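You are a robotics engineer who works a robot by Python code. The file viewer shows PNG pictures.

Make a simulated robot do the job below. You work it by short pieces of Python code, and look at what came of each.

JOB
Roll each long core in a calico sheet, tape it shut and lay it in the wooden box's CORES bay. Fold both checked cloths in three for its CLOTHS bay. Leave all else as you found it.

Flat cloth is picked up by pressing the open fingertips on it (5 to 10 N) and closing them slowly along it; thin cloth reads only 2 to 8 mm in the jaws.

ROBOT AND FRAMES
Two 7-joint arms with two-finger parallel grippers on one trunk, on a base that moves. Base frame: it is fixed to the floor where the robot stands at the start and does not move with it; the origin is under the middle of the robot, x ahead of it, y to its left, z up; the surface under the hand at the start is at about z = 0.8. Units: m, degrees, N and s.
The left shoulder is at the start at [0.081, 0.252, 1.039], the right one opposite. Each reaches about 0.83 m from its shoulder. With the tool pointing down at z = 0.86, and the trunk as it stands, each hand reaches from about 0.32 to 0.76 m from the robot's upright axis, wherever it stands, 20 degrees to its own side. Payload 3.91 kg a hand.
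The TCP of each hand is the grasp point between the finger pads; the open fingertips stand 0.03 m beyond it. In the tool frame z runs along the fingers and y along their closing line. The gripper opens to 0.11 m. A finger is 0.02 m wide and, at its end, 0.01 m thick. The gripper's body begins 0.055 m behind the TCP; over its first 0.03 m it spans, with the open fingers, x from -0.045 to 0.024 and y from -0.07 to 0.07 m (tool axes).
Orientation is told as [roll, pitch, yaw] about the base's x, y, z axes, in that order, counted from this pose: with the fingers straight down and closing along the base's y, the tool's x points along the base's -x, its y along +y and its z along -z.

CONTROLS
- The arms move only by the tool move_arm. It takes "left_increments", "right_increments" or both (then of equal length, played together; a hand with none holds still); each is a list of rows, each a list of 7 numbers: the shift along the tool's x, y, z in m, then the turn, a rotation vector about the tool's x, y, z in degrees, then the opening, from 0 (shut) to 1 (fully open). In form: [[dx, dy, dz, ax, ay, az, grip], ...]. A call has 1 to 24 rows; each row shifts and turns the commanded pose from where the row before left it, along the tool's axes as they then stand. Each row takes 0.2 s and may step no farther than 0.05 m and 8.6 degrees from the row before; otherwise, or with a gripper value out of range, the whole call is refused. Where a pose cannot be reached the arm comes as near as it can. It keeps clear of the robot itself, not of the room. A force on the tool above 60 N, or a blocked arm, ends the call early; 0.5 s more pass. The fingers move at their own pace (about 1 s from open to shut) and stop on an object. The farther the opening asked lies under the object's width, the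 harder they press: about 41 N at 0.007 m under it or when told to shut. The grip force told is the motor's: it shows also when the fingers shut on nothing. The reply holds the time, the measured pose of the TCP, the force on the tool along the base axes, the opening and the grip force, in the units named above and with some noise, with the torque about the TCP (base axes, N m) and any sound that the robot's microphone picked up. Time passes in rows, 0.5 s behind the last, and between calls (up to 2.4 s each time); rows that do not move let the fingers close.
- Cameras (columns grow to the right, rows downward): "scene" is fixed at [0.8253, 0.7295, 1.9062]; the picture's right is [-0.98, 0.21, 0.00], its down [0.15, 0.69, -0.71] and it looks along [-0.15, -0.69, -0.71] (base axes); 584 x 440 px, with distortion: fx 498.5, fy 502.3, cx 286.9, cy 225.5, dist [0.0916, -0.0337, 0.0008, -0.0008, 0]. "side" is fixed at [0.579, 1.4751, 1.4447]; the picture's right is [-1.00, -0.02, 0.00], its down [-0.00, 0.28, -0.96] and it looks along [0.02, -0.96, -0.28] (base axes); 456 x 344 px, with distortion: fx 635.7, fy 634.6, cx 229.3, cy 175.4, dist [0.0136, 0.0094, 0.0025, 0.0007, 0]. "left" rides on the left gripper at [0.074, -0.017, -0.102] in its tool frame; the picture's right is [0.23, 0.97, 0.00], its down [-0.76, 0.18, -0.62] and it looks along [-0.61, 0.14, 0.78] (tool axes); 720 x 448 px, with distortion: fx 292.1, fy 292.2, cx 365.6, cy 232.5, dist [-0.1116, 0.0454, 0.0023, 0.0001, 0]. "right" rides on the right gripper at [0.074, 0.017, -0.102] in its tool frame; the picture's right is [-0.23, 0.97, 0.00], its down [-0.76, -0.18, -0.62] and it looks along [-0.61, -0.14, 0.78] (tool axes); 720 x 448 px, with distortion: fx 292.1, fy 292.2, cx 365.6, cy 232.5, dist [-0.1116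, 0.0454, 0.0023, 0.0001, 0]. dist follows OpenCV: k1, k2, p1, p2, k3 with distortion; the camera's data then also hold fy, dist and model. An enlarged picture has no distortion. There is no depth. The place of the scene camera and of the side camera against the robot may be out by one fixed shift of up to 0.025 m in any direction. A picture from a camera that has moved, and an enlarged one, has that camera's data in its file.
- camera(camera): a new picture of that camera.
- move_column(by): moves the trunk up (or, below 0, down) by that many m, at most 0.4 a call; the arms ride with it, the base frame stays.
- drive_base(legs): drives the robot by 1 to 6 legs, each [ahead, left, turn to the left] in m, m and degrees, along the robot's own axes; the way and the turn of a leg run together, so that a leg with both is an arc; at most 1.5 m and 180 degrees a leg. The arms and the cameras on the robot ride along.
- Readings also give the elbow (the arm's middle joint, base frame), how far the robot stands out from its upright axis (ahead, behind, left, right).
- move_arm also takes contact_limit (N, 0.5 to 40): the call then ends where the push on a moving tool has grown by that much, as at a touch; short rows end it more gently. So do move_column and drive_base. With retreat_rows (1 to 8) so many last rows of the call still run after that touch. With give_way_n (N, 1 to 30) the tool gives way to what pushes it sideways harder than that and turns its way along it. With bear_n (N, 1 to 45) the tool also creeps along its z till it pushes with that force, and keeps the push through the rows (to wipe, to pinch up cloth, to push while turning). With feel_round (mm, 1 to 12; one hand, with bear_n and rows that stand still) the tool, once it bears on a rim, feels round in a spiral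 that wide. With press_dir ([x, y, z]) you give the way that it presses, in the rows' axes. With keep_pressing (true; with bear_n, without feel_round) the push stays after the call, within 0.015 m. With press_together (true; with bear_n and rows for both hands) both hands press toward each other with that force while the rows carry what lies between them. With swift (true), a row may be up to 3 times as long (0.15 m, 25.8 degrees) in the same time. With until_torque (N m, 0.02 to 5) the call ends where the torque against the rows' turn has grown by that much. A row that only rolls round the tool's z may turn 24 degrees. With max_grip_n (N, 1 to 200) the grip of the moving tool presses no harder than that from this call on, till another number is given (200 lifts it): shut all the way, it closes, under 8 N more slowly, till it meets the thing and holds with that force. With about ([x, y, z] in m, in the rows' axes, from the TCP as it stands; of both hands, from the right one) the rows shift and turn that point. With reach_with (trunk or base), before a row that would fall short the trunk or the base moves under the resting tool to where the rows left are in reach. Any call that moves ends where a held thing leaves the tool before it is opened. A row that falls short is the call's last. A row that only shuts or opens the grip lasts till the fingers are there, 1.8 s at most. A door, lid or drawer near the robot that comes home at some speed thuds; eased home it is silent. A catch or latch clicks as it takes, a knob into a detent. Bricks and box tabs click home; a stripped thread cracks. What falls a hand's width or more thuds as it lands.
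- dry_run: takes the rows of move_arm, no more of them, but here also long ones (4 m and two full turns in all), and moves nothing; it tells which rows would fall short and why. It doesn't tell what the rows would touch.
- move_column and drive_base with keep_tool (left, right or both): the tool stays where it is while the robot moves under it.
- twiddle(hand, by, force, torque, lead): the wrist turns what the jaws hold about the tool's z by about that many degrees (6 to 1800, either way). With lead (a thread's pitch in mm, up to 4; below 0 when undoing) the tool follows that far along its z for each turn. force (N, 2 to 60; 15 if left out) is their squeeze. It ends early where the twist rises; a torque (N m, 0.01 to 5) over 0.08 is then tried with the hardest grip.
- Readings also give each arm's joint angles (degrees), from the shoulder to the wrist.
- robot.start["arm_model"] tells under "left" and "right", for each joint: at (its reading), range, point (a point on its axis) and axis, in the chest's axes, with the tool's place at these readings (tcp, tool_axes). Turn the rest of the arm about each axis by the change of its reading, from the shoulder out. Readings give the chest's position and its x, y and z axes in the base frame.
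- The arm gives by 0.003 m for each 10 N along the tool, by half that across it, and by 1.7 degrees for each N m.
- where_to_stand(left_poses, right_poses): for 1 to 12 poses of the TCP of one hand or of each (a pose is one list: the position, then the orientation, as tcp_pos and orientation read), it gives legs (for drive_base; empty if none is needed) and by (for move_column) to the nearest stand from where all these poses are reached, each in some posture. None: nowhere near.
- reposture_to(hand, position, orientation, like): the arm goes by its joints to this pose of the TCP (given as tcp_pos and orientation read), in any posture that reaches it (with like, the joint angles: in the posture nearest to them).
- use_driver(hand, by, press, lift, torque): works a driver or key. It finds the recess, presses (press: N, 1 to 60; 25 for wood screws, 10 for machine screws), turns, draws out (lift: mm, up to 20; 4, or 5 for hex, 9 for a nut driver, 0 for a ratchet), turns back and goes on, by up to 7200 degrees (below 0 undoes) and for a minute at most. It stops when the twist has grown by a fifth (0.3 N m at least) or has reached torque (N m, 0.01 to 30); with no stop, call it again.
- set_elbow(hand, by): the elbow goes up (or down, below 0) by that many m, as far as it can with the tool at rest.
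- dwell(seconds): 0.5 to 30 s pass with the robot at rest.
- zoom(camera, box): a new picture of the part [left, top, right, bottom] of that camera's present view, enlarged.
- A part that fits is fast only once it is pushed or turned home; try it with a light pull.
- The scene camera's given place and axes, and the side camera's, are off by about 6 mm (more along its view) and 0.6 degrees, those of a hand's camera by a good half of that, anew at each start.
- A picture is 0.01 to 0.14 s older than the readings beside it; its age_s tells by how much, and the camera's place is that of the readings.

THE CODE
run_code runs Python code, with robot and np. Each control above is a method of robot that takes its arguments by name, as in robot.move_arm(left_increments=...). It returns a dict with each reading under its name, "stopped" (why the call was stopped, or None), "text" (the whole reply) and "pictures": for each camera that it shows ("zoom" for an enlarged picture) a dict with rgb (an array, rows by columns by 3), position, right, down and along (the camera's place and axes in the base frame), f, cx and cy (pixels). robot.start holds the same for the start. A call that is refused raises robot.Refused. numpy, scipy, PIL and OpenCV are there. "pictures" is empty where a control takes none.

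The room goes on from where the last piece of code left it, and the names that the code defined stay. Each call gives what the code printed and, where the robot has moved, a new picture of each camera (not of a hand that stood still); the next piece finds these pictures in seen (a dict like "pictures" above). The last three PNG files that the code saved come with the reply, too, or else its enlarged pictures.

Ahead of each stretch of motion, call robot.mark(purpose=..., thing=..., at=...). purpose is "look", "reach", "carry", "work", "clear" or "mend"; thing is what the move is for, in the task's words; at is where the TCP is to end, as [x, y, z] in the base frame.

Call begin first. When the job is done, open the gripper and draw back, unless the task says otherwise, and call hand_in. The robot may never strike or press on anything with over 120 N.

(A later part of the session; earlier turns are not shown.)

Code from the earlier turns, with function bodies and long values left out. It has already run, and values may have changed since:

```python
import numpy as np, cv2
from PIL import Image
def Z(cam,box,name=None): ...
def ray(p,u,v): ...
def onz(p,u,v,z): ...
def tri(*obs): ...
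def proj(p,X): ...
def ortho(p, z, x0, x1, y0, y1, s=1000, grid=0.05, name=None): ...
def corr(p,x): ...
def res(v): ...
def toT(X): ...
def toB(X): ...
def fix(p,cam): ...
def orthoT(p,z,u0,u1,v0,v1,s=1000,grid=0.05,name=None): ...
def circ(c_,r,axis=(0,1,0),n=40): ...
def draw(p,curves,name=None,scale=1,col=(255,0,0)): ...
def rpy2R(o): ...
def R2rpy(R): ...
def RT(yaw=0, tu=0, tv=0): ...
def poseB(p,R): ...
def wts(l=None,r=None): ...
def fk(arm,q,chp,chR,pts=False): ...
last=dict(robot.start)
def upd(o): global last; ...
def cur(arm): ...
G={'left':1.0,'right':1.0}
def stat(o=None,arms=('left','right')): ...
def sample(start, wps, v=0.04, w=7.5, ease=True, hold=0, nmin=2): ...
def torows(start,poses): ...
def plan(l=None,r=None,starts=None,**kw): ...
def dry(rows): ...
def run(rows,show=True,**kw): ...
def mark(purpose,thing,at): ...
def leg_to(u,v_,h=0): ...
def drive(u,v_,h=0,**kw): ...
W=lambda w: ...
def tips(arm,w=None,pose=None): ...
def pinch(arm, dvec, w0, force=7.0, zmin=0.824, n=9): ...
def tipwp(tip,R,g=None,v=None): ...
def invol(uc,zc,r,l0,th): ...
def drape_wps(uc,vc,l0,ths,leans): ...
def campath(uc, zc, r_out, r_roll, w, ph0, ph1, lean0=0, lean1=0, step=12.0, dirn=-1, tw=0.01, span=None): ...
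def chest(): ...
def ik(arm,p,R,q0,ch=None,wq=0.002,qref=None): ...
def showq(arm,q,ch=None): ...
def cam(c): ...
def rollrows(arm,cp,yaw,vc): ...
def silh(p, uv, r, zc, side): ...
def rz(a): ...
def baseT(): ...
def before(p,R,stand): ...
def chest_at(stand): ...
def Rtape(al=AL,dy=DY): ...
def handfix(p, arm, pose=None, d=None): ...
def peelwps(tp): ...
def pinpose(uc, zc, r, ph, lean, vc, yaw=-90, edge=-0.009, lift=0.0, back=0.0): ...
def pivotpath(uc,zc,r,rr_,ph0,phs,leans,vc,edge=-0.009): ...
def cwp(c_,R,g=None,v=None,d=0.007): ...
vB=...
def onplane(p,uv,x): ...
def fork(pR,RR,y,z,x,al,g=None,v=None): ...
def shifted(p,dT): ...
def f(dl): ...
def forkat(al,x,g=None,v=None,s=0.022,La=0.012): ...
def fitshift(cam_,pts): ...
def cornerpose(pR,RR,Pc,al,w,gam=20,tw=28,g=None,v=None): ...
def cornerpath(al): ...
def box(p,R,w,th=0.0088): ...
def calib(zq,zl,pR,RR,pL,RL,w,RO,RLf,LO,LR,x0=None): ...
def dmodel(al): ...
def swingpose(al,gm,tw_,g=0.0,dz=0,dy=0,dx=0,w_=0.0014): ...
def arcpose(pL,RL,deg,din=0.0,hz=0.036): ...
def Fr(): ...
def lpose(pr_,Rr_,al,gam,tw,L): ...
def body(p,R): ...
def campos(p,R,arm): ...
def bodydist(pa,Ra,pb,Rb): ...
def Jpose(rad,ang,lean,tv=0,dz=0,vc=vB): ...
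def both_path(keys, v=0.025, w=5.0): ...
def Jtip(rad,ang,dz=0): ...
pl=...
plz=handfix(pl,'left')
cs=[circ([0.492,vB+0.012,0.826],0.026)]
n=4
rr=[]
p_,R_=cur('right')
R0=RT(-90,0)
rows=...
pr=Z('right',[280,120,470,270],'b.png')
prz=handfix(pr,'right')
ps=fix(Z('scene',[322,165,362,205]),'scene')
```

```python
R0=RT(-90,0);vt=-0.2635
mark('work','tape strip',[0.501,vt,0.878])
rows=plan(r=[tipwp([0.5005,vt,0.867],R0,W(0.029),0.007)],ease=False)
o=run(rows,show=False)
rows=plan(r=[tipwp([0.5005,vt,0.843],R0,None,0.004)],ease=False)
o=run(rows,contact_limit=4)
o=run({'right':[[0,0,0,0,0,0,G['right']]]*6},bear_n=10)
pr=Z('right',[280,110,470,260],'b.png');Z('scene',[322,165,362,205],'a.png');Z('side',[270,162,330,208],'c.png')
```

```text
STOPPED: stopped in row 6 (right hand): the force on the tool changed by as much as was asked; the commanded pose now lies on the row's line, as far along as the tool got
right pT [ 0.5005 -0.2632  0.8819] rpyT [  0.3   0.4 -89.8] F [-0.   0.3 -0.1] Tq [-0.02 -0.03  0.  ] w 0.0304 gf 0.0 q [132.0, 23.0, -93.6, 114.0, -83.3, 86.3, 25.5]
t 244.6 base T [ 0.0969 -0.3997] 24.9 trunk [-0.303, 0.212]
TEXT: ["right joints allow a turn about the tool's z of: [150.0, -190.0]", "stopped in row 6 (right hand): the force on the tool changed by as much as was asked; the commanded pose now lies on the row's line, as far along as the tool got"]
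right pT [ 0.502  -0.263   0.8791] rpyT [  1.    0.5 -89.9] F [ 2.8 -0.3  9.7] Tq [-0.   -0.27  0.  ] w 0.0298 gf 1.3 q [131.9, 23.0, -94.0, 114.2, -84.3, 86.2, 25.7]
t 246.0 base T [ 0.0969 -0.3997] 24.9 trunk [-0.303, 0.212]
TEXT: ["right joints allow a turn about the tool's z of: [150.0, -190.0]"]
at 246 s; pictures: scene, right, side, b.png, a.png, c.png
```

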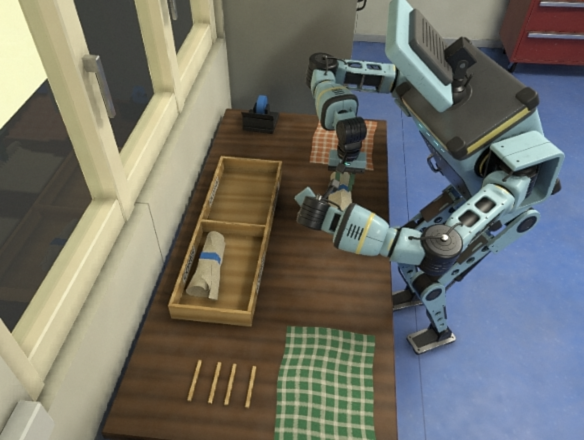

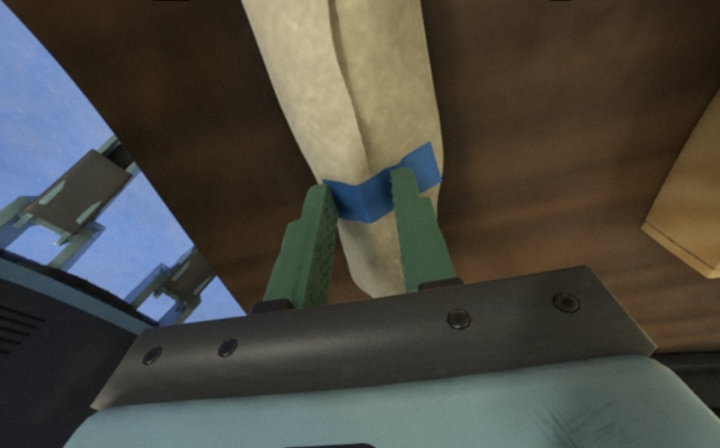

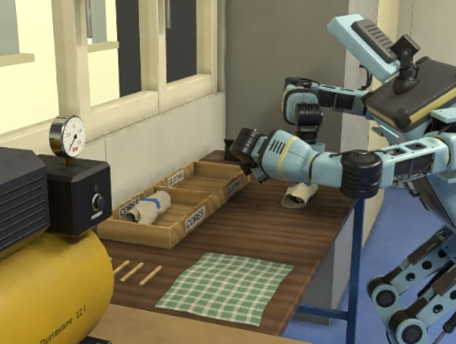

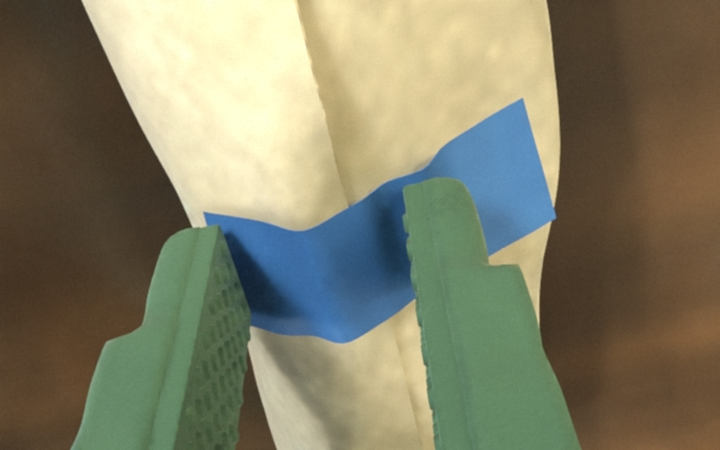

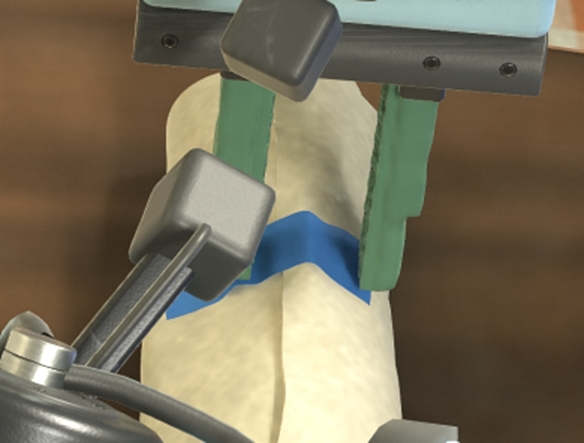

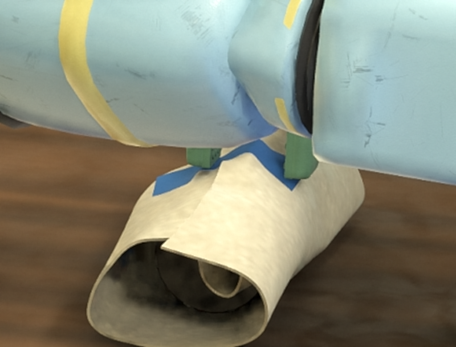

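```python
p_,R_=cur('right')
Rg=RT(-90,12)
wv=cwp([0.4985,vt,0.868],Rg,W(0.084),0.008,d=0.006)
mark('reach','long core in its sheet',cwp([0.4995,vt,0.826],Rg,d=0.006)[0])
rows=plan(r=[(p_+[0,0,0.007],R0,None,0.005),(p_+[-0.002,0,0.014],RT(-90,3),W(0.045),0.006),wv],ease=False)
o=run(rows)
pr=Z('right',[280,110,470,260],'b.png');Z('scene',[322,165,362,205],'a.png');Z('side',[270,162,330,208],'c.png')
```

```text
right pT [ 0.492  -0.2639  0.8879] rpyT [ 11.2  -0.3 -89.9] F [ 0.2  0.1 -0.4] Tq [ 0.    0.   -0.01] w 0.084 gf 0.0 q [135.8, 19.3, -95.8, 118.9, -89.8, 89.4, 34.0]
t 247.4 base T [ 0.0969 -0.3997] 24.9 trunk [-0.303, 0.212]
TEXT: ["right joints allow a turn about the tool's z of: [130.0, -200.0]"]
at 247 s; pictures: scene, right, side, b.png, a.png, c.png
```

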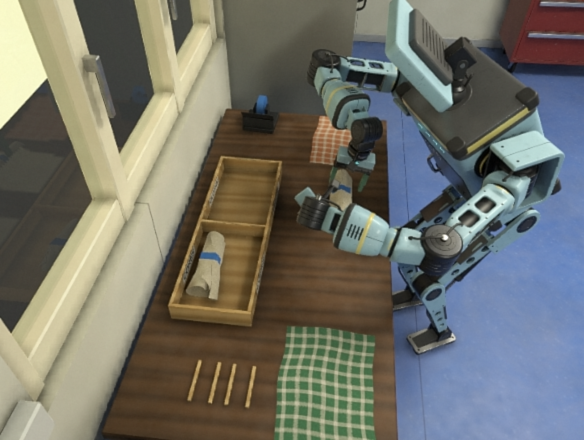

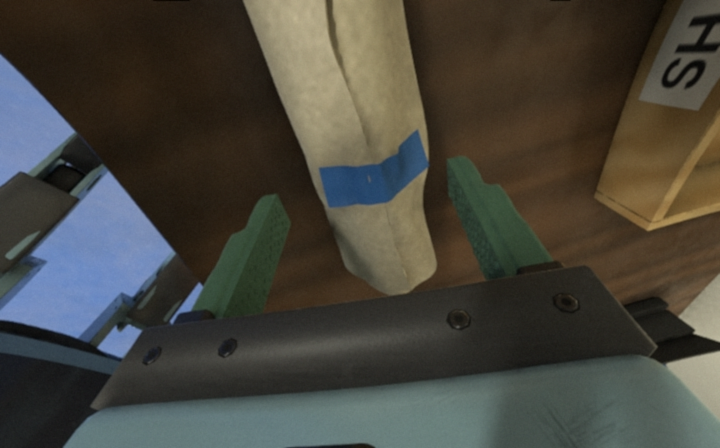

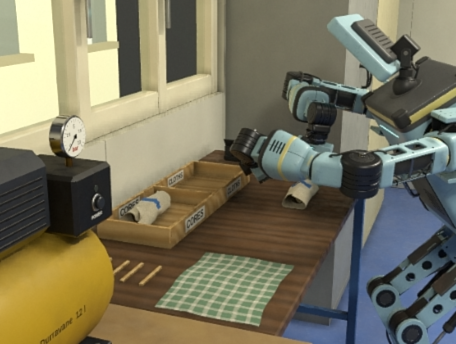

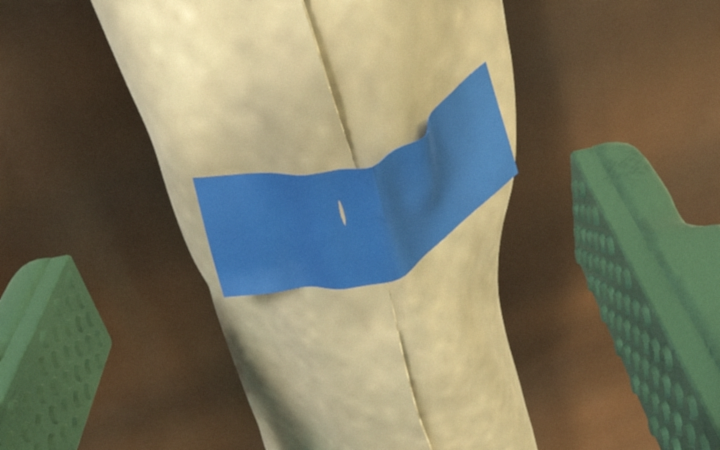

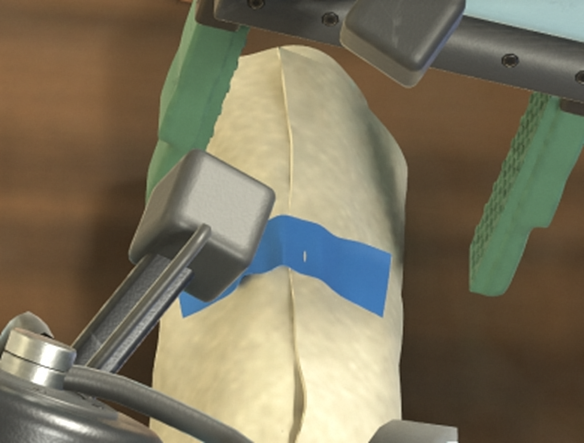

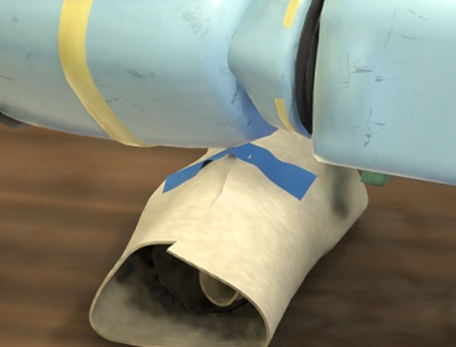

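```python
def qnow(arm): return np.array(last[arm+'_joint angles'],float)
QN={'left':np.array([132,23,-94,114,-83,86,-25.]),'right':np.array([132,23,-94,114,-83,86,25.])}
def ev(arm,pose,stand,q0=None,dz=0,tag=''):
    chp,chR=chest_at(stand);ch=(chp+[0,0,dz],chR)
    q,e=ik(arm,np.array(pose[0],float),pose[1],QN[arm] if q0 is None else q0,ch)
    print('  ',tag,arm,'err %.2f'%e,showq(arm,q,ch));return q
for st in((0.12,-0.02,45),(0.10,0.03,50),(0.14,0.03,35),(0.15,0.08,30),(0.08,0.0,60)):
    print(st)
    ev('right',cwp([0.78,0.085,0.841],RT(-90,10)),st,tag='roll')
    ev('left',([0.418,0.334,0.833],RT(180)),st,tag='near');ev('right',([0.607,0.334,0.833],RT(0)),st,tag='far')
```

```text
(0.12, -0.02, 45)
   roll right err 0.00 q [ 133.   63. -101.  102.  -96.   86.   -6.] elbow [ 0.68  -0.217  1.065] wrist [0.743 0.085 1.051] tcp [0.776 0.085 0.864] lean 10
   near left err 0.00 q [128.  20. -99. 105. -87.  82.  39.] elbow [0.164 0.504 1.064] wrist [0.418 0.334 1.023] tcp [0.418 0.334 0.833] lean 0
   far right err 0.00 q [125.  20. -96.  77. -87.  85. -78.] elbow [0.644 0.029 1.049] wrist [0.607 0.334 1.023] tcp [0.607 0.334 0.833] lean nan
(0.1, 0.03, 50)
   roll right err 0.00 q [132.  80. -98. 108. -98.  88. -12.] elbow [ 0.649 -0.209  1.05 ] wrist [0.743 0.085 1.051] tcp [0.776 0.085 0.864] lean 10
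   near left err 0.00 q [128.   6. -98.  98. -86.  82.  41.] elbow [0.169 0.512 1.065] wrist [0.418 0.334 1.023] tcp [0.418 0.334 0.833] lean 0
   far right err 0.00 q [127.  37. -98.  94. -88.  84. -74.] elbow [0.663 0.032 1.053] wrist [0.607 0.334 1.023] tcp [0.607 0.334 0.833] lean nan
(0.14, 0.03, 35)
   roll right err 0.00 q [ 133.   55. -101.  103.  -95.   84.   -7.] elbow [ 0.673 -0.215  1.071] wrist [0.743 0.085 1.051] tcp [0.776 0.085 0.864] lean 10
   near left err 0.00 q [128.  30. -99. 123. -90.  83.  57.] elbow [0.226 0.572 1.062] wrist [0.418 0.334 1.023] tcp [0.418 0.334 0.833] lean 0
   far right err 0.00 q [125.  12. -96.  80. -87.  85. -77.] elbow [0.645 0.029 1.05 ] wrist [0.607 0.334 1.023] tcp [0.607 0.334 0.833] lean nan
(0.15, 0.08, 30)
   roll right err 0.00 q [ 133.   55. -101.  105.  -95.   84.   -9.] elbow [ 0.659 -0.211  1.071] wrist [0.743 0.085 1.051] tcp [0.776 0.085 0.864] lean 10
   near left err 0.00 q [128.  30. -98. 130. -91.  83.  70.] elbow [0.286 0.611 1.06 ] wrist [0.418 0.334 1.023] tcp [0.418 0.334 0.833] lean 0
   far right err 0.00 q [126.  13. -96.  87. -87.  84. -75.] elbow [0.655 0.03  1.052] wrist [0.607 0.334 1.023] tcp [0.607 0.334 0.833] lean nan
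(0.08, 0.0, 60)
   roll right err 0.00 q [130.  92. -95. 107. -99.  89. -14.] elbow [ 0.638 -0.205  1.041] wrist [0.743 0.085 1.051] tcp [0.776 0.085 0.864] lean 10
   near left err 0.00 q [127.  -8. -98.  78. -85.  83.  26.] elbow [0.13  0.439 1.059] wrist [0.418 0.334 1.023] tcp [0.418 0.334 0.833] lean 0
   far right err 0.00 q [127.  50. -99.  96. -88.  84. -74.] elbow [0.661 0.032 1.053] wrist [0.607 0.334 1.023] tcp [0.607 0.334 0.833] lean nan
at 247 s; pictures: none, as the robot has not moved
```

```python
wg=cwp([0.4995,vt,0.826],Rg,None,0.012,d=0.006)
rows=plan(r=[wg],ease=True)
o=run(rows,contact_limit=6,show=False);print(o['stopped'])
rr=[[0,0,0,0,0,0,float(W(w_))] for w_ in(0.074,0.064,0.056,0.048,0.04)]+[[0,0,0,0,0,0,0.0]]*3
o=run({'right':rr},max_grip_n=25)
pr=Z('right',[260,100,490,280],'b.png');Z('scene',[317,160,367,210],'a.png');Z('side',[270,162,330,208],'c.png')
```

```text
None
right pT [ 0.4948 -0.2642  0.8499] rpyT [ 12.3   0.2 -89.9] F [ 0.9 -0.3  2.2] Tq [-0.01 -0.06 -0.01] w 0.052 gf 23.4 q [132.2, 19.0, -99.4, 119.7, -96.2, 87.2, 35.7]
t 252.1 base T [ 0.0969 -0.3997] 24.9 trunk [-0.303, 0.212]
TEXT: ["right joints allow a turn about the tool's z of: [140.0, -200.0]"]
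at 252 s; pictures: scene, right, side, b.png, a.png, c.png
```

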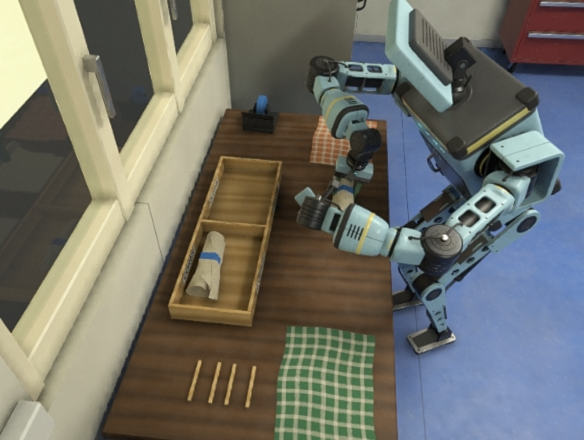

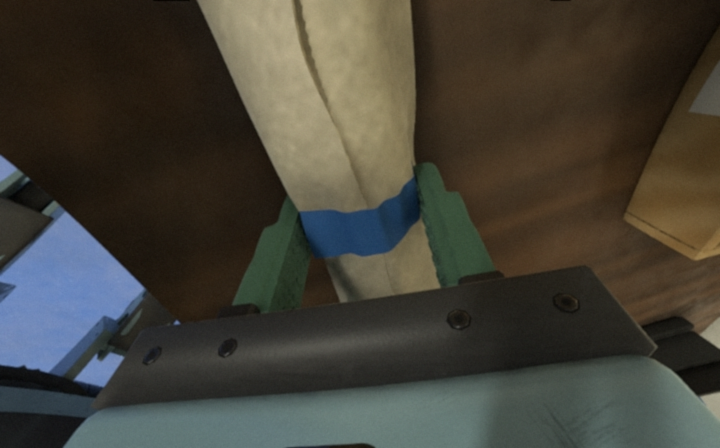

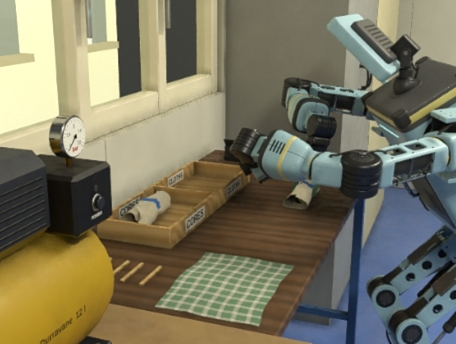

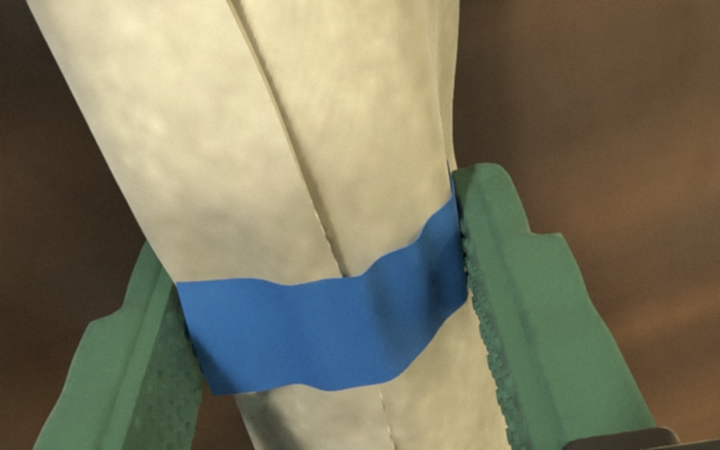

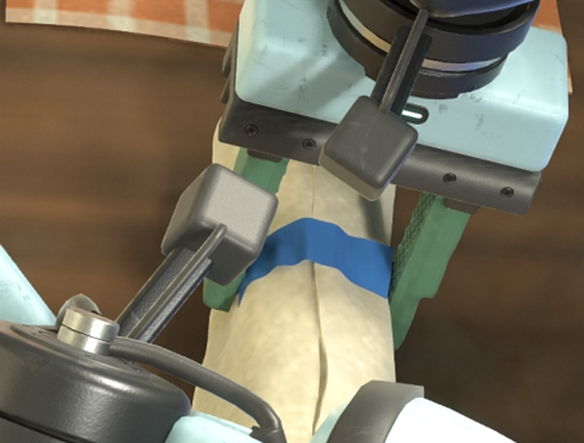

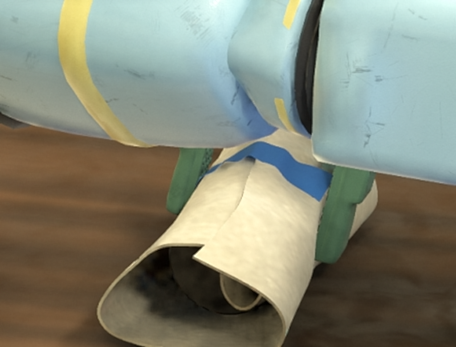

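```python
mark('carry','long core in its sheet',cwp([0.78,0.085,0.841],RT(-90,10),d=0.006)[0])
rows=plan(r=[cwp([0.502,vt-0.002,0.865],Rg,None,0.02,d=0.006),cwp([0.535,-0.30,0.935],RT(-95,12),None,0.035,d=0.006)])
o=run(rows)
print(leg_to(0.115,0.0,40))
if last['right_gripper_width']>0.045:
    o=drive(0.115,0.0,40)
    Z('scene',[150,190,400,378],'a.png')
```

```text
right pT [ 0.5309 -0.2992  0.958 ] rpyT [ 11.5   0.7 -94.9] F [ 0.   0.  -6.2] Tq [ 0.02 -0.02 -0.01] w 0.0511 gf 23.8 q [141.2, 28.1, -90.3, 118.3, -82.7, 94.9, 29.7]
t 253.9 base T [ 0.0969 -0.3997] 24.9 trunk [-0.303, 0.212]
TEXT: ["right joints allow a turn about the tool's z of: [150.0, -200.0]"]
[0.23040129257609898, 0.32849063367314324, 15.100000000000001]
left pT [0.5004 0.4322 0.9256] rpyT [-45.8  30.8  44.6] F [ 2.2 -0.1 -0.3] Tq [-0.05  0.14 -0.26] w 0.0163 gf 0.1 q [116.0, 30.7, -77.5, 72.4, -48.1, 79.0, -123.8]
right pT [0.5029 0.2111 0.9577] rpyT [ 11.5   0.7 -80. ] F [ 0.4 -0.1 -6.1] Tq [0.02 0.05 0.  ] w 0.0511 gf 24.3 q [141.2, 28.1, -90.3, 118.4, -82.7, 94.8, 29.7]
t 257.6 base T [0.1083 0.0037] 39.7 trunk [-0.304, 0.21]
at 258 s; pictures: scene, right, left, side, a.png
```

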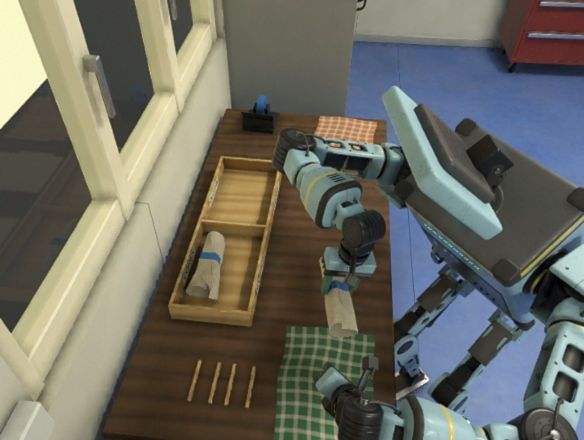

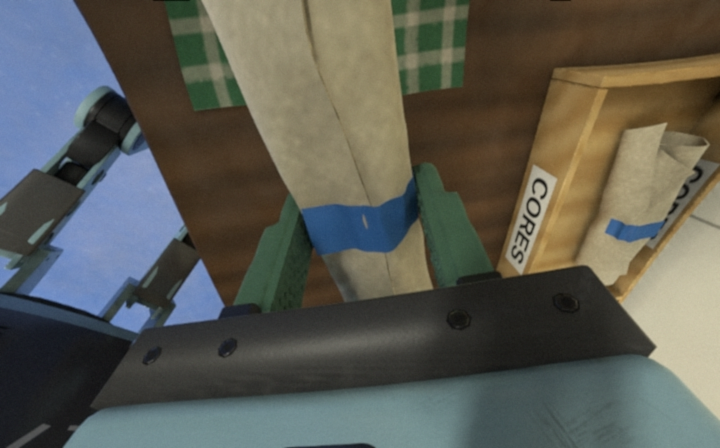

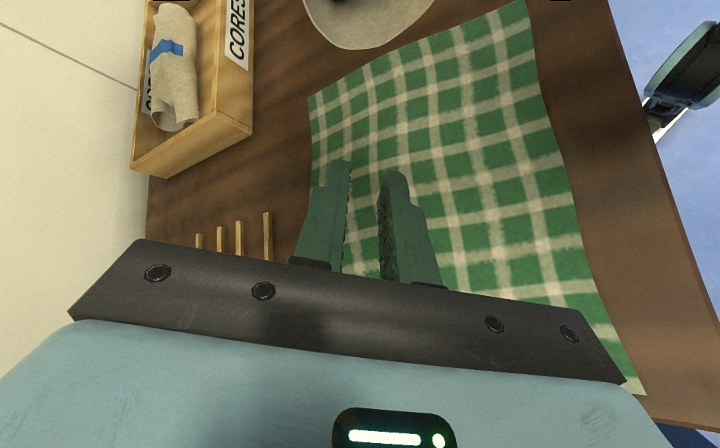

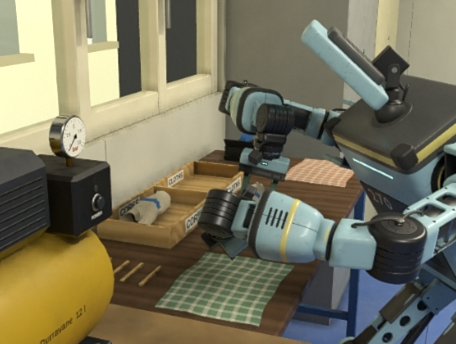

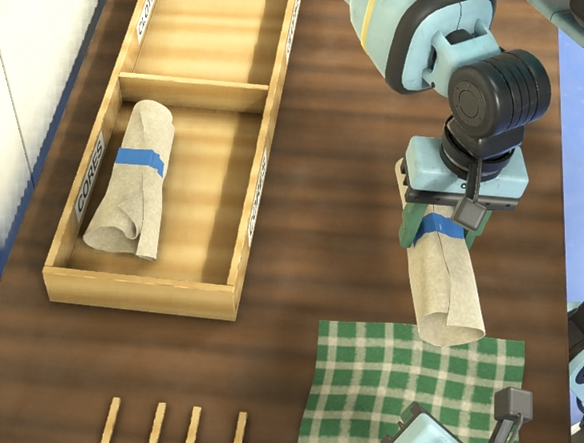

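```python
pr0=handfix(cam('right'),'right');pl0=handfix(cam('left'),'left');ps0=fix(cam('scene'),'scene')
rim=[np.array([[0.714,0.245,.856],[0.927,0.245,.856],[0.927,-0.376,.856],[0.714,-0.376,.856],[0.714,0.245,.856]]),np.array([[0.714,-0.065,.856],[0.927,-0.065,.856]])]
def dense(C,n=12): return np.concatenate([np.linspace(a,b,n) for a,b in zip(C,C[1:])])
rim=[dense(c) for c in rim]
a=orthoT(pr0,0.856,0.66,0.98,-0.12,0.30,s=1500);b=orthoT(pl0,0.856,0.66,0.98,-0.12,0.30,s=1500)
Image.fromarray(np.hstack([a,b])).save('a.png')
pz=fix(Z('scene',[160,215,280,330]),'scene');orthoT(pz,0.84,0.69,0.96,-0.10,0.27,s=2400,name='b.png')
orthoT(pl0,0.802,0.34,0.68,0.18,0.58,s=2000,name='c.png')
```

```text
at 258 s; pictures: a.png, b.png, c.png
```

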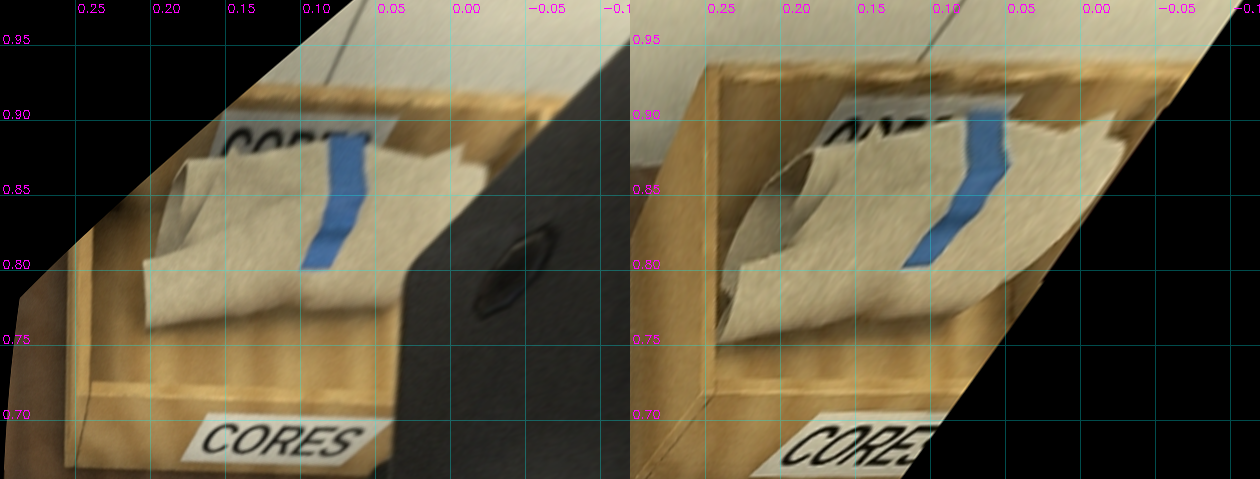

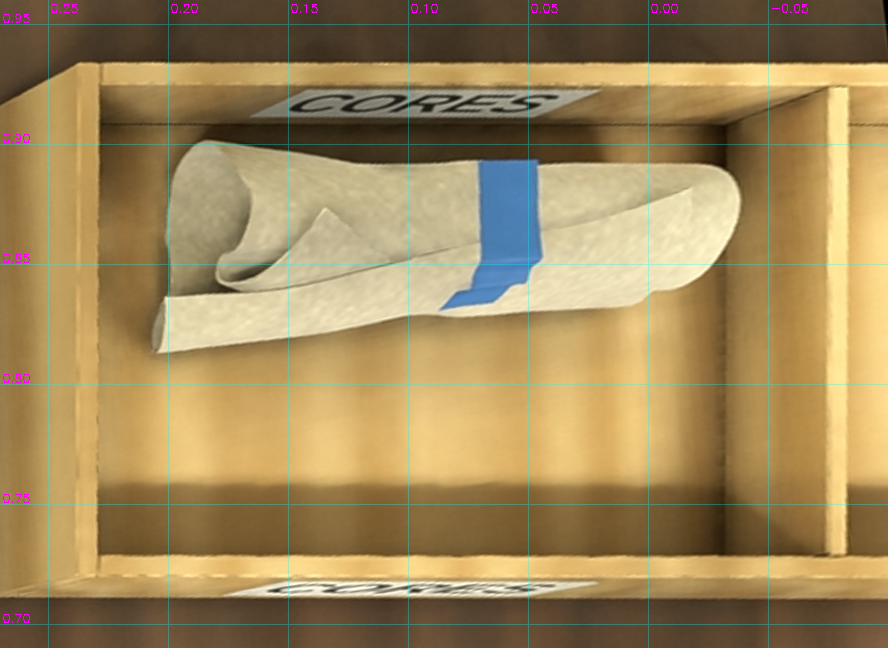

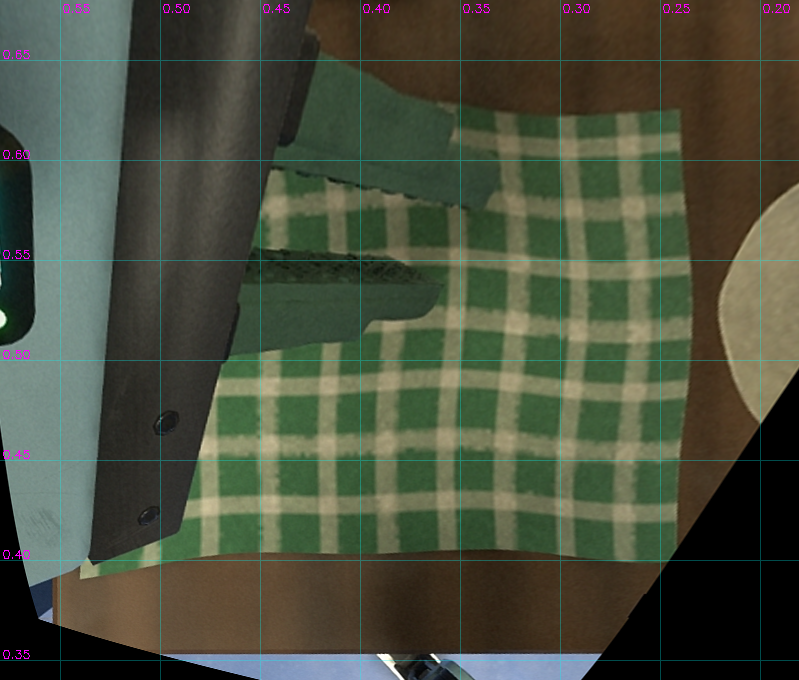

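```python
SB=(0.18,-0.218,0)
for nm,yl,yr in(('nat',90,-90),('both90',90,90),('both-90',-90,-90)):
    print(nm)
    for tip,ln in(([0.79,0,1.09],15),([0.79,0,1.0],5),([0.875,0,0.92],15),([0.785,0,0.825],20)):
        for arm,yw,s in(('left',yl,1),('right',yr,-1)):
            q0=QN[arm].copy();q0[6]={('left',90):10,('left',-90):-160,('right',-90):-10,('right',90):160}[(arm,yw)]
            ev(arm,tipwp([tip[0],-0.218+s*0.09,tip[2]],RT(yw,ln)),SB,q0)
st=(0.108,0.004,39.7)
for arm,u_,yw,j in(('left',0.425,180,40),('left',0.425,0,-140),('right',0.603,0,-80),('right',0.603,180,100)):
    q0=QN[arm].copy();q0[6]=j
    ev(arm,([u_,0.332,0.833],RT(yw)),st,q0);ev(arm,([u_,0.332,1.11],RT(yw)),st,q0)
```

```text
nat
    left err 0.00 q [150.  16. -87.  69. -82. 100. -37.] elbow [0.552 0.097 1.193] wrist [ 0.733 -0.128  1.302] tcp [ 0.782 -0.128  1.119] lean 15
    right err 0.00 q [151.  16. -87.  69. -81. 100. -36.] elbow [ 0.553 -0.534  1.195] wrist [ 0.733 -0.308  1.302] tcp [ 0.782 -0.308  1.119] lean 15
    left err 0.00 q [142.  16. -89.  68. -80.  99. -37.] elbow [0.571 0.096 1.147] wrist [ 0.771 -0.128  1.219] tcp [ 0.787 -0.128  1.03 ] lean 5
    right err 0.00 q [142.  16. -90.  69. -79.  99. -36.] elbow [ 0.573 -0.534  1.149] wrist [ 0.771 -0.308  1.219] tcp [ 0.787 -0.308  1.03 ] lean 5
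    left err 0.00 q [135.  12. -96.  59. -89.  83. -43.] elbow [0.585 0.073 1.108] wrist [ 0.818 -0.128  1.132] tcp [ 0.867 -0.128  0.949] lean 15
    right err 0.00 q [135.  12. -96.  59. -89.  83. -43.] elbow [ 0.587 -0.512  1.108] wrist [ 0.818 -0.308  1.132] tcp [ 0.867 -0.308  0.949] lean 15
    left err 0.00 q [ 131.   24. -102.   95. -103.   74.  -17.] elbow [0.573 0.144 1.08 ] wrist [ 0.71  -0.128  1.032] tcp [ 0.775 -0.128  0.853] lean 20
    right err 0.00 q [ 130.   25. -101.   95. -104.   75.  -16.] elbow [ 0.576 -0.583  1.074] wrist [ 0.71  -0.308  1.032] tcp [ 0.775 -0.308  0.853] lean 20
both90
    left err 0.00 q [150.  16. -87.  69. -82. 100. -37.] elbow [0.552 0.097 1.193] wrist [ 0.733 -0.128  1.302] tcp [ 0.782 -0.128  1.119] lean 15
    right err 0.00 q [151.  16. -88.  69. -81. 100. 144.] elbow [ 0.552 -0.534  1.196] wrist [ 0.733 -0.308  1.302] tcp [ 0.782 -0.308  1.119] lean 15
    left err 0.00 q [142.  16. -89.  68. -80.  99. -37.] elbow [0.571 0.096 1.147] wrist [ 0.771 -0.128  1.219] tcp [ 0.787 -0.128  1.03 ] lean 5
    right err 0.00 q [142.  16. -90.  69. -79.  99. 144.] elbow [ 0.572 -0.534  1.15 ] wrist [ 0.771 -0.308  1.219] tcp [ 0.787 -0.308  1.03 ] lean 5
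    left err 0.00 q [135.  12. -96.  59. -89.  83. -43.] elbow [0.585 0.073 1.108] wrist [ 0.818 -0.128  1.132] tcp [ 0.867 -0.128  0.949] lean 15
    right err 0.00 q [135.  12. -96.  59. -89.  83. 137.] elbow [ 0.587 -0.512  1.108] wrist [ 0.818 -0.308  1.132] tcp [ 0.867 -0.308  0.949] lean 15
    left err 0.00 q [ 131.   24. -102.   95. -103.   74.  -17.] elbow [0.573 0.144 1.08 ] wrist [ 0.71  -0.128  1.032] tcp [ 0.775 -0.128  0.853] lean 20
    right err 0.00 q [ 130.   25. -100.   95. -104.   76.  163.] elbow [ 0.576 -0.583  1.072] wrist [ 0.71  -0.308  1.032] tcp [ 0.775 -0.308  0.853] lean 20
both-90
    left err 12.18 q [ 157.   23.  -95.   98.  -90.   86. -170.] elbow [0.527 0.136 1.215] wrist [ 0.635 -0.151  1.25 ] tcp [ 0.736 -0.146  1.089] lean 32
    right err 0.00 q [151.  16. -87.  69. -81. 100. -36.] elbow [ 0.553 -0.534  1.195] wrist [ 0.733 -0.308  1.302] tcp [ 0.782 -0.308  1.119] lean 15
    left err 12.22 q [ 146.   23.  -94.   98.  -90.   87. -170.] elbow [0.554 0.136 1.164] wrist [ 0.666 -0.151  1.185] tcp [ 0.736 -0.146  1.009] lean 22
    right err 0.00 q [142.  16. -90.  69. -79.  99. -36.] elbow [ 0.573 -0.534  1.149] wrist [ 0.771 -0.308  1.219] tcp [ 0.787 -0.308  1.03 ] lean 5
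    left err 10.24 q [ 165.    6. -145.   94.  -94.   33. -170.] elbow [0.527 0.05  1.244] wrist [ 0.713 -0.125  1.07 ] tcp [ 0.836 -0.13   0.925] lean 40
    right err 0.00 q [135.  12. -96.  59. -89.  83. -43.] elbow [ 0.587 -0.512  1.108] wrist [ 0.818 -0.308  1.132] tcp [ 0.867 -0.308  0.949] lean 15
    left err 3.70 q [ 161.    6. -145.  104.  -95.   35. -170.] elbow [0.539 0.051 1.226] wrist [ 0.671 -0.127  1.011] tcp [ 0.763 -0.129  0.845] lean 29
    right err 0.00 q [ 130.   25. -101.   95. -104.   75.  -16.] elbow [ 0.576 -0.583  1.074] wrist [ 0.71  -0.308  1.032] tcp [ 0.775 -0.308  0.853] lean 20
    left err 0.00 q [128.  22. -98. 108. -88.  83.  46.] elbow [0.19  0.529 1.062] wrist [0.425 0.332 1.023] tcp [0.425 0.332 0.833] lean 0
    left err 0.00 q [151.  18. -81.  90. -62. 107.  38.] elbow [0.18  0.49  1.199] wrist [0.425 0.332 1.3  ] tcp [0.425 0.332 1.11 ] lean 0
    left err 0.00 q [ 128.   22.  -98.  108.  -88.   83. -134.] elbow [0.19  0.529 1.062] wrist [0.425 0.332 1.023] tcp [0.425 0.332 0.833] lean 0
    left err 0.00 q [ 151.   18.  -81.   90.  -62.  107. -142.] elbow [0.18  0.49  1.199] wrist [0.425 0.332 1.3  ] tcp [0.425 0.332 1.11 ] lean 0
    right err 0.00 q [126.  16. -98.  76. -86.  84. -81.] elbow [0.624 0.026 1.054] wrist [0.603 0.332 1.023] tcp [0.603 0.332 0.833] lean nan
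    right err 0.00 q [149.   7. -87.  53. -73. 110. -91.] elbow [0.571 0.046 1.188] wrist [0.603 0.332 1.3  ] tcp [0.603 0.332 1.11 ] lean nan
    right err 0.00 q [126.  16. -98.  76. -86.  84.  99.] elbow [0.624 0.026 1.054] wrist [0.603 0.332 1.023] tcp [0.603 0.332 0.833] lean nan
    right err 0.00 q [149.   7. -87.  53. -73. 110.  89.] elbow [0.571 0.046 1.188] wrist [0.603 0.332 1.3  ] tcp [0.603 0.332 1.11 ] lean nan
at 258 s; pictures: none, as the robot has not moved
```

```python
Rp=RT(-90,10)
rw=[cwp([0.74,0.098,0.935],RT(-89,10),None,0.026,d=0.006),cwp([0.778,0.0875,0.905],Rp,None,0.012,d=0.006)]
pL,RL=cur('left')
lw=[([0.48,0.42,0.94],RT(95,0,-22),W(0.025)),([0.428,0.335,0.905],RT(180),W(0.034))]
rows=plan(l=lw,r=rw,w=8)
d=dry(rows)
if 'every row' in d['text']:
    mark('carry','long core in its sheet',cwp([0.778,0.0875,0.841],Rp,d=0.006)[0])
    o=run(rows)
    pz=fix(Z('scene',[160,205,290,330]),'scene');Image.fromarray(pz['rgb']).save('a.png')
    pr0=handfix(cam('right'),'right');orthoT(pr0,0.856,0.66,0.96,-0.12,0.30,s=1800,name='b.png')
```

```text
dry 19 rows: every row is in reach
left pT [0.4278 0.3361 0.9054] rpyT [  -0.2    0.1 -179.9] F [ 0.1 -0.1  0.4] Tq [-0.01  0.02 -0.02] w 0.0343 gf 0.1 q [151.8, 18.9, -113.3, 106.9, -67.2, 70.8, 38.8]
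right pT [0.7737 0.0886 0.9285] rpyT [ 10.2  -0.1 -90.1] F [-0.4  0.3 -6.2] Tq [-0.01 -0.06 -0.02] w 0.0511 gf 24.3 q [136.4, 56.4, -95.2, 96.5, -92.4, 93.0, -10.6]
t 262.0 base T [0.1083 0.0041] 39.7 trunk [-0.304, 0.21]
TEXT: ["left joints allow a turn about the tool's z of: [210.0, -140.0]", "right joints allow a turn about the tool's z of: [180.0, -160.0]"]
at 262 s; pictures: scene, right, left, side, a.png, b.png
```

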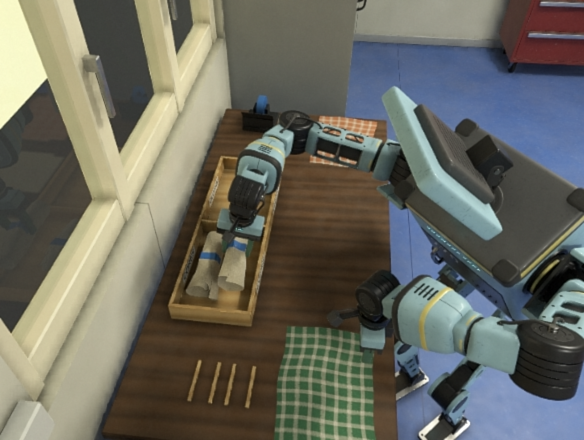

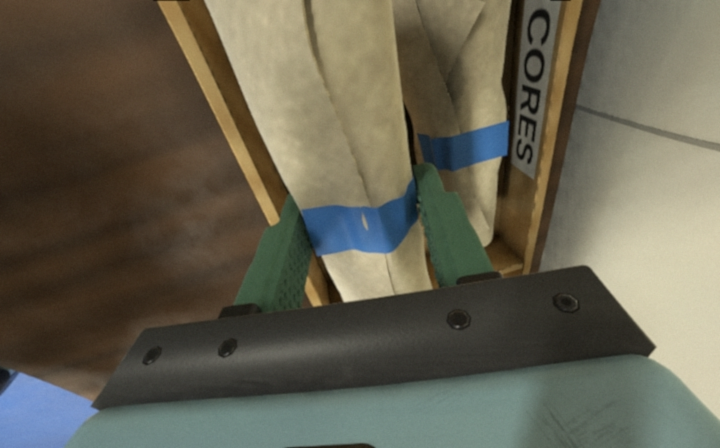

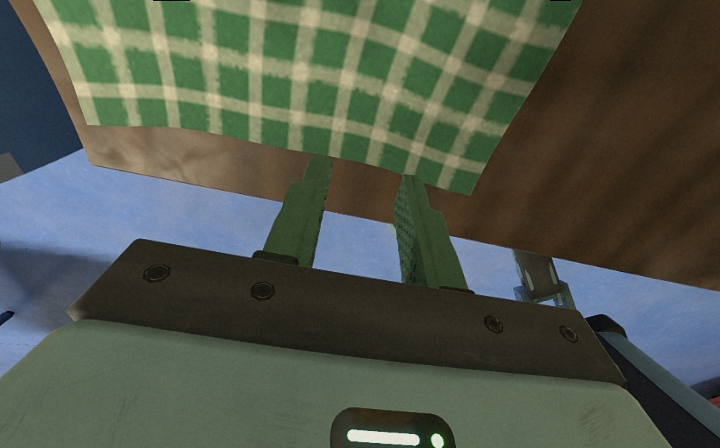

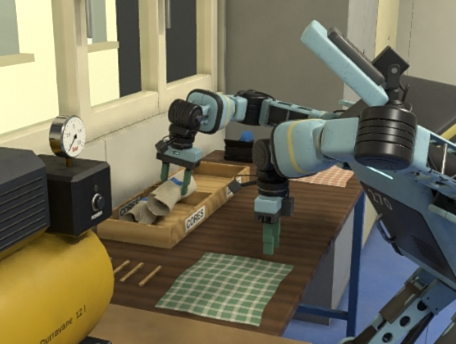

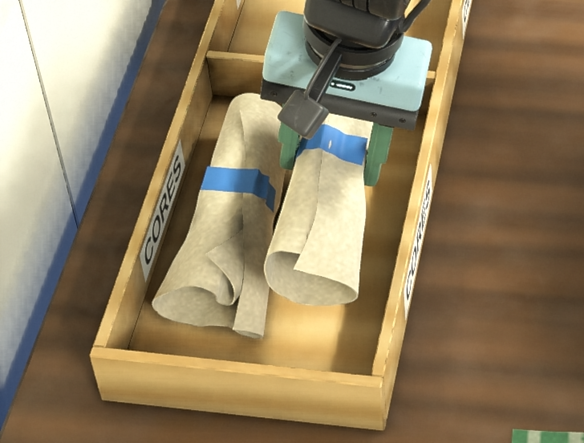

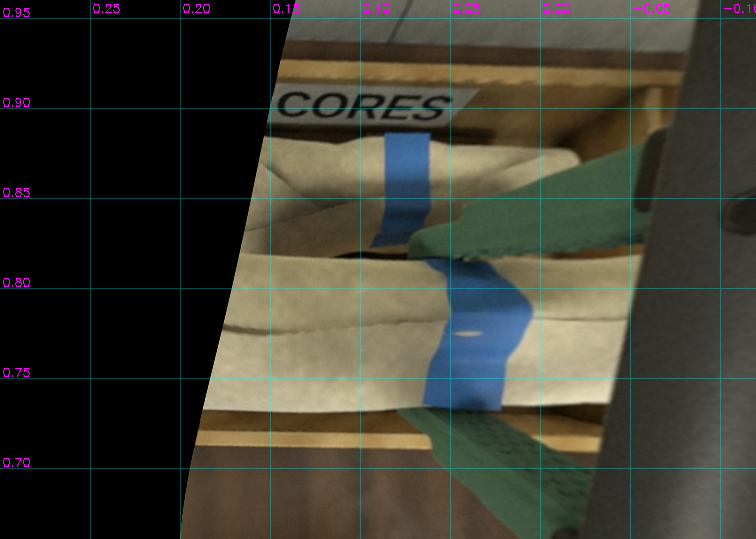

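```python
rows=plan(r=[cwp([0.777,0.0875,0.856],Rp,None,0.014,d=0.006)])
o=run(rows,show=False)
rows=plan(r=[cwp([0.777,0.0875,0.834],Rp,None,0.004,d=0.006)],ease=False)
o=run(rows,contact_limit=4)
p_,R_=cur('right');print('roll centre',p_+0.024*R_[:,2])
Z('scene',[160,205,290,330],'a.png');Z('side',[95,160,225,258],'b.png')
```

```text
STOPPED: stopped in row 6 (right hand): the force on the tool changed by as much as was asked; the commanded pose now lies on the row's line, as far along as the tool got
right pT [0.7724 0.0874 0.8631] rpyT [ 10.2   0.  -90.1] F [-0.2  0.  -5.2] Tq [ 0.03 -0.08  0.  ] w 0.0511 gf 24.2 q [129.5, 57.4, -96.8, 98.3, -97.1, 86.3, -8.8]
t 265.4 base T [0.1082 0.0041] 39.7 trunk [-0.304, 0.211]
TEXT: ["right joints allow a turn about the tool's z of: [180.0, -160.0]", "stopped in row 6 (right hand): the force on the tool changed by as much as was asked; the commanded pose now lies on the row's line, as far along as the tool got"]
roll centre [0.7767 0.0874 0.8395]
at 265 s; pictures: scene, right, side, a.png, b.png
```

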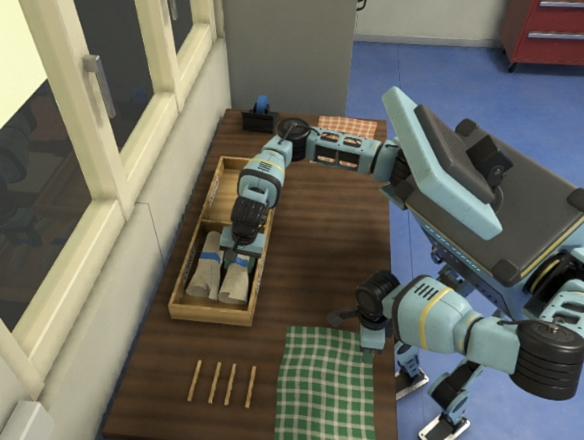

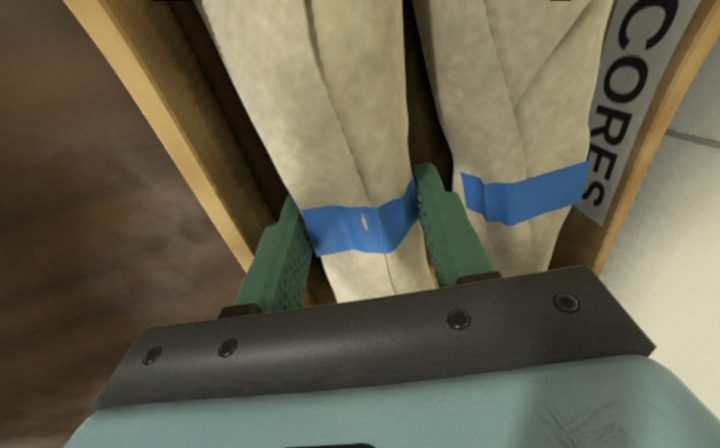

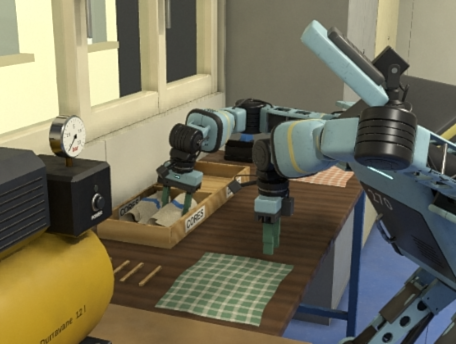

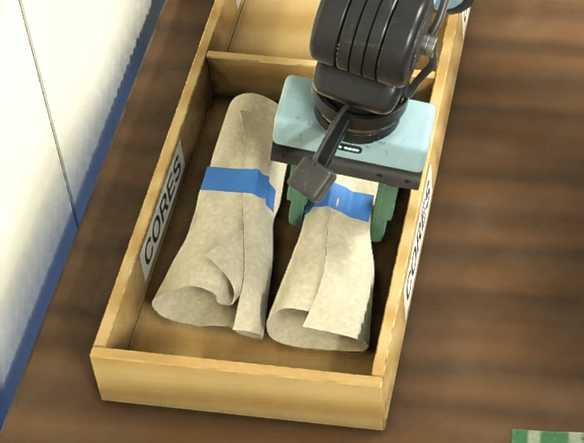

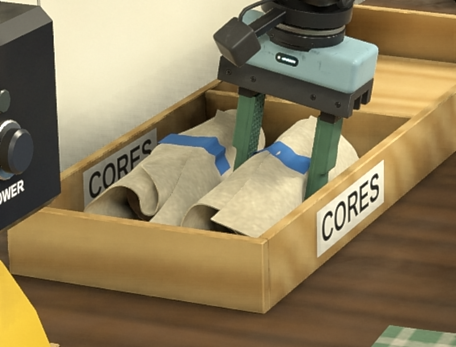

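```python
p_,R_=cur('right')
mark('clear','long core in its sheet',p_-0.07*R_[:,2])
rows=plan(r=[(p_+[0,0,-0.001],R_,W(0.056),0.001),(p_+[0,0,-0.001],R_,W(0.067))],ease=False,hold=1)
o=run(rows,show=False);print(last['right_gripper_width'],toT(np.array(last['right_ft_force'])))
rows=plan(r=[(p_-0.035*R_[:,2],R_,None,0.015),(p_-0.07*R_[:,2],RT(-92,8),None,0.03),([0.68,0.24,0.945],RT(-140,3),W(0.05)),([0.606,0.333,0.895],RT(-180),W(0.034))],w=8)
d=dry(rows)
if 'every row' in d['text']:
    n1=5
    o=run({'right':rows['right'][:n1]},show=False) if False else None
    mark('reach','green checked cloth',[0.606,0.333,0.833])
    o=run(rows);stat(arms=('left',))
    Z('scene',[160,205,290,330],'a.png')
    pr0=handfix(cam('right'),'right');pl0=handfix(cam('left'),'left')
    Image.fromarray(np.hstack([orthoT(pl0,0.802,0.34,0.68,0.18,0.58,s=1600),orthoT(pr0,0.802,0.34,0.68,0.18,0.58,s=1600)])).save('b.png')
```

```text
0.0666 [-0.0648  0.1892 -0.5   ]
dry 16 rows: every row is in reach
right pT [0.6066 0.3328 0.895 ] rpyT [  0.   -0.1 179.8] F [-0.2 -0.1 -0.2] Tq [ 0.01 -0.04  0.  ] w 0.0356 gf 0.2 q [130.9, 15.6, -93.9, 74.3, -82.5, 90.1, 98.5]
t 270.6 base T [0.1082 0.0041] 39.7 trunk [-0.304, 0.211]
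TEXT: ["right joints allow a turn about the tool's z of: [70.0, -270.0]"]
left pT [0.4275 0.336  0.9054] rpyT [ -0.2   0.1 180. ] F [ 0.1 -0.2  0.3] Tq [ 0.02  0.01 -0.03] w 0.0343 gf 0.1 q [151.9, 18.9, -113.1, 106.9, -67.1, 71.0, 38.7]
t 270.6 base T [0.1082 0.0041] 39.7 trunk [-0.304, 0.211]
at 271 s; pictures: scene, right, side, a.png, b.png
```

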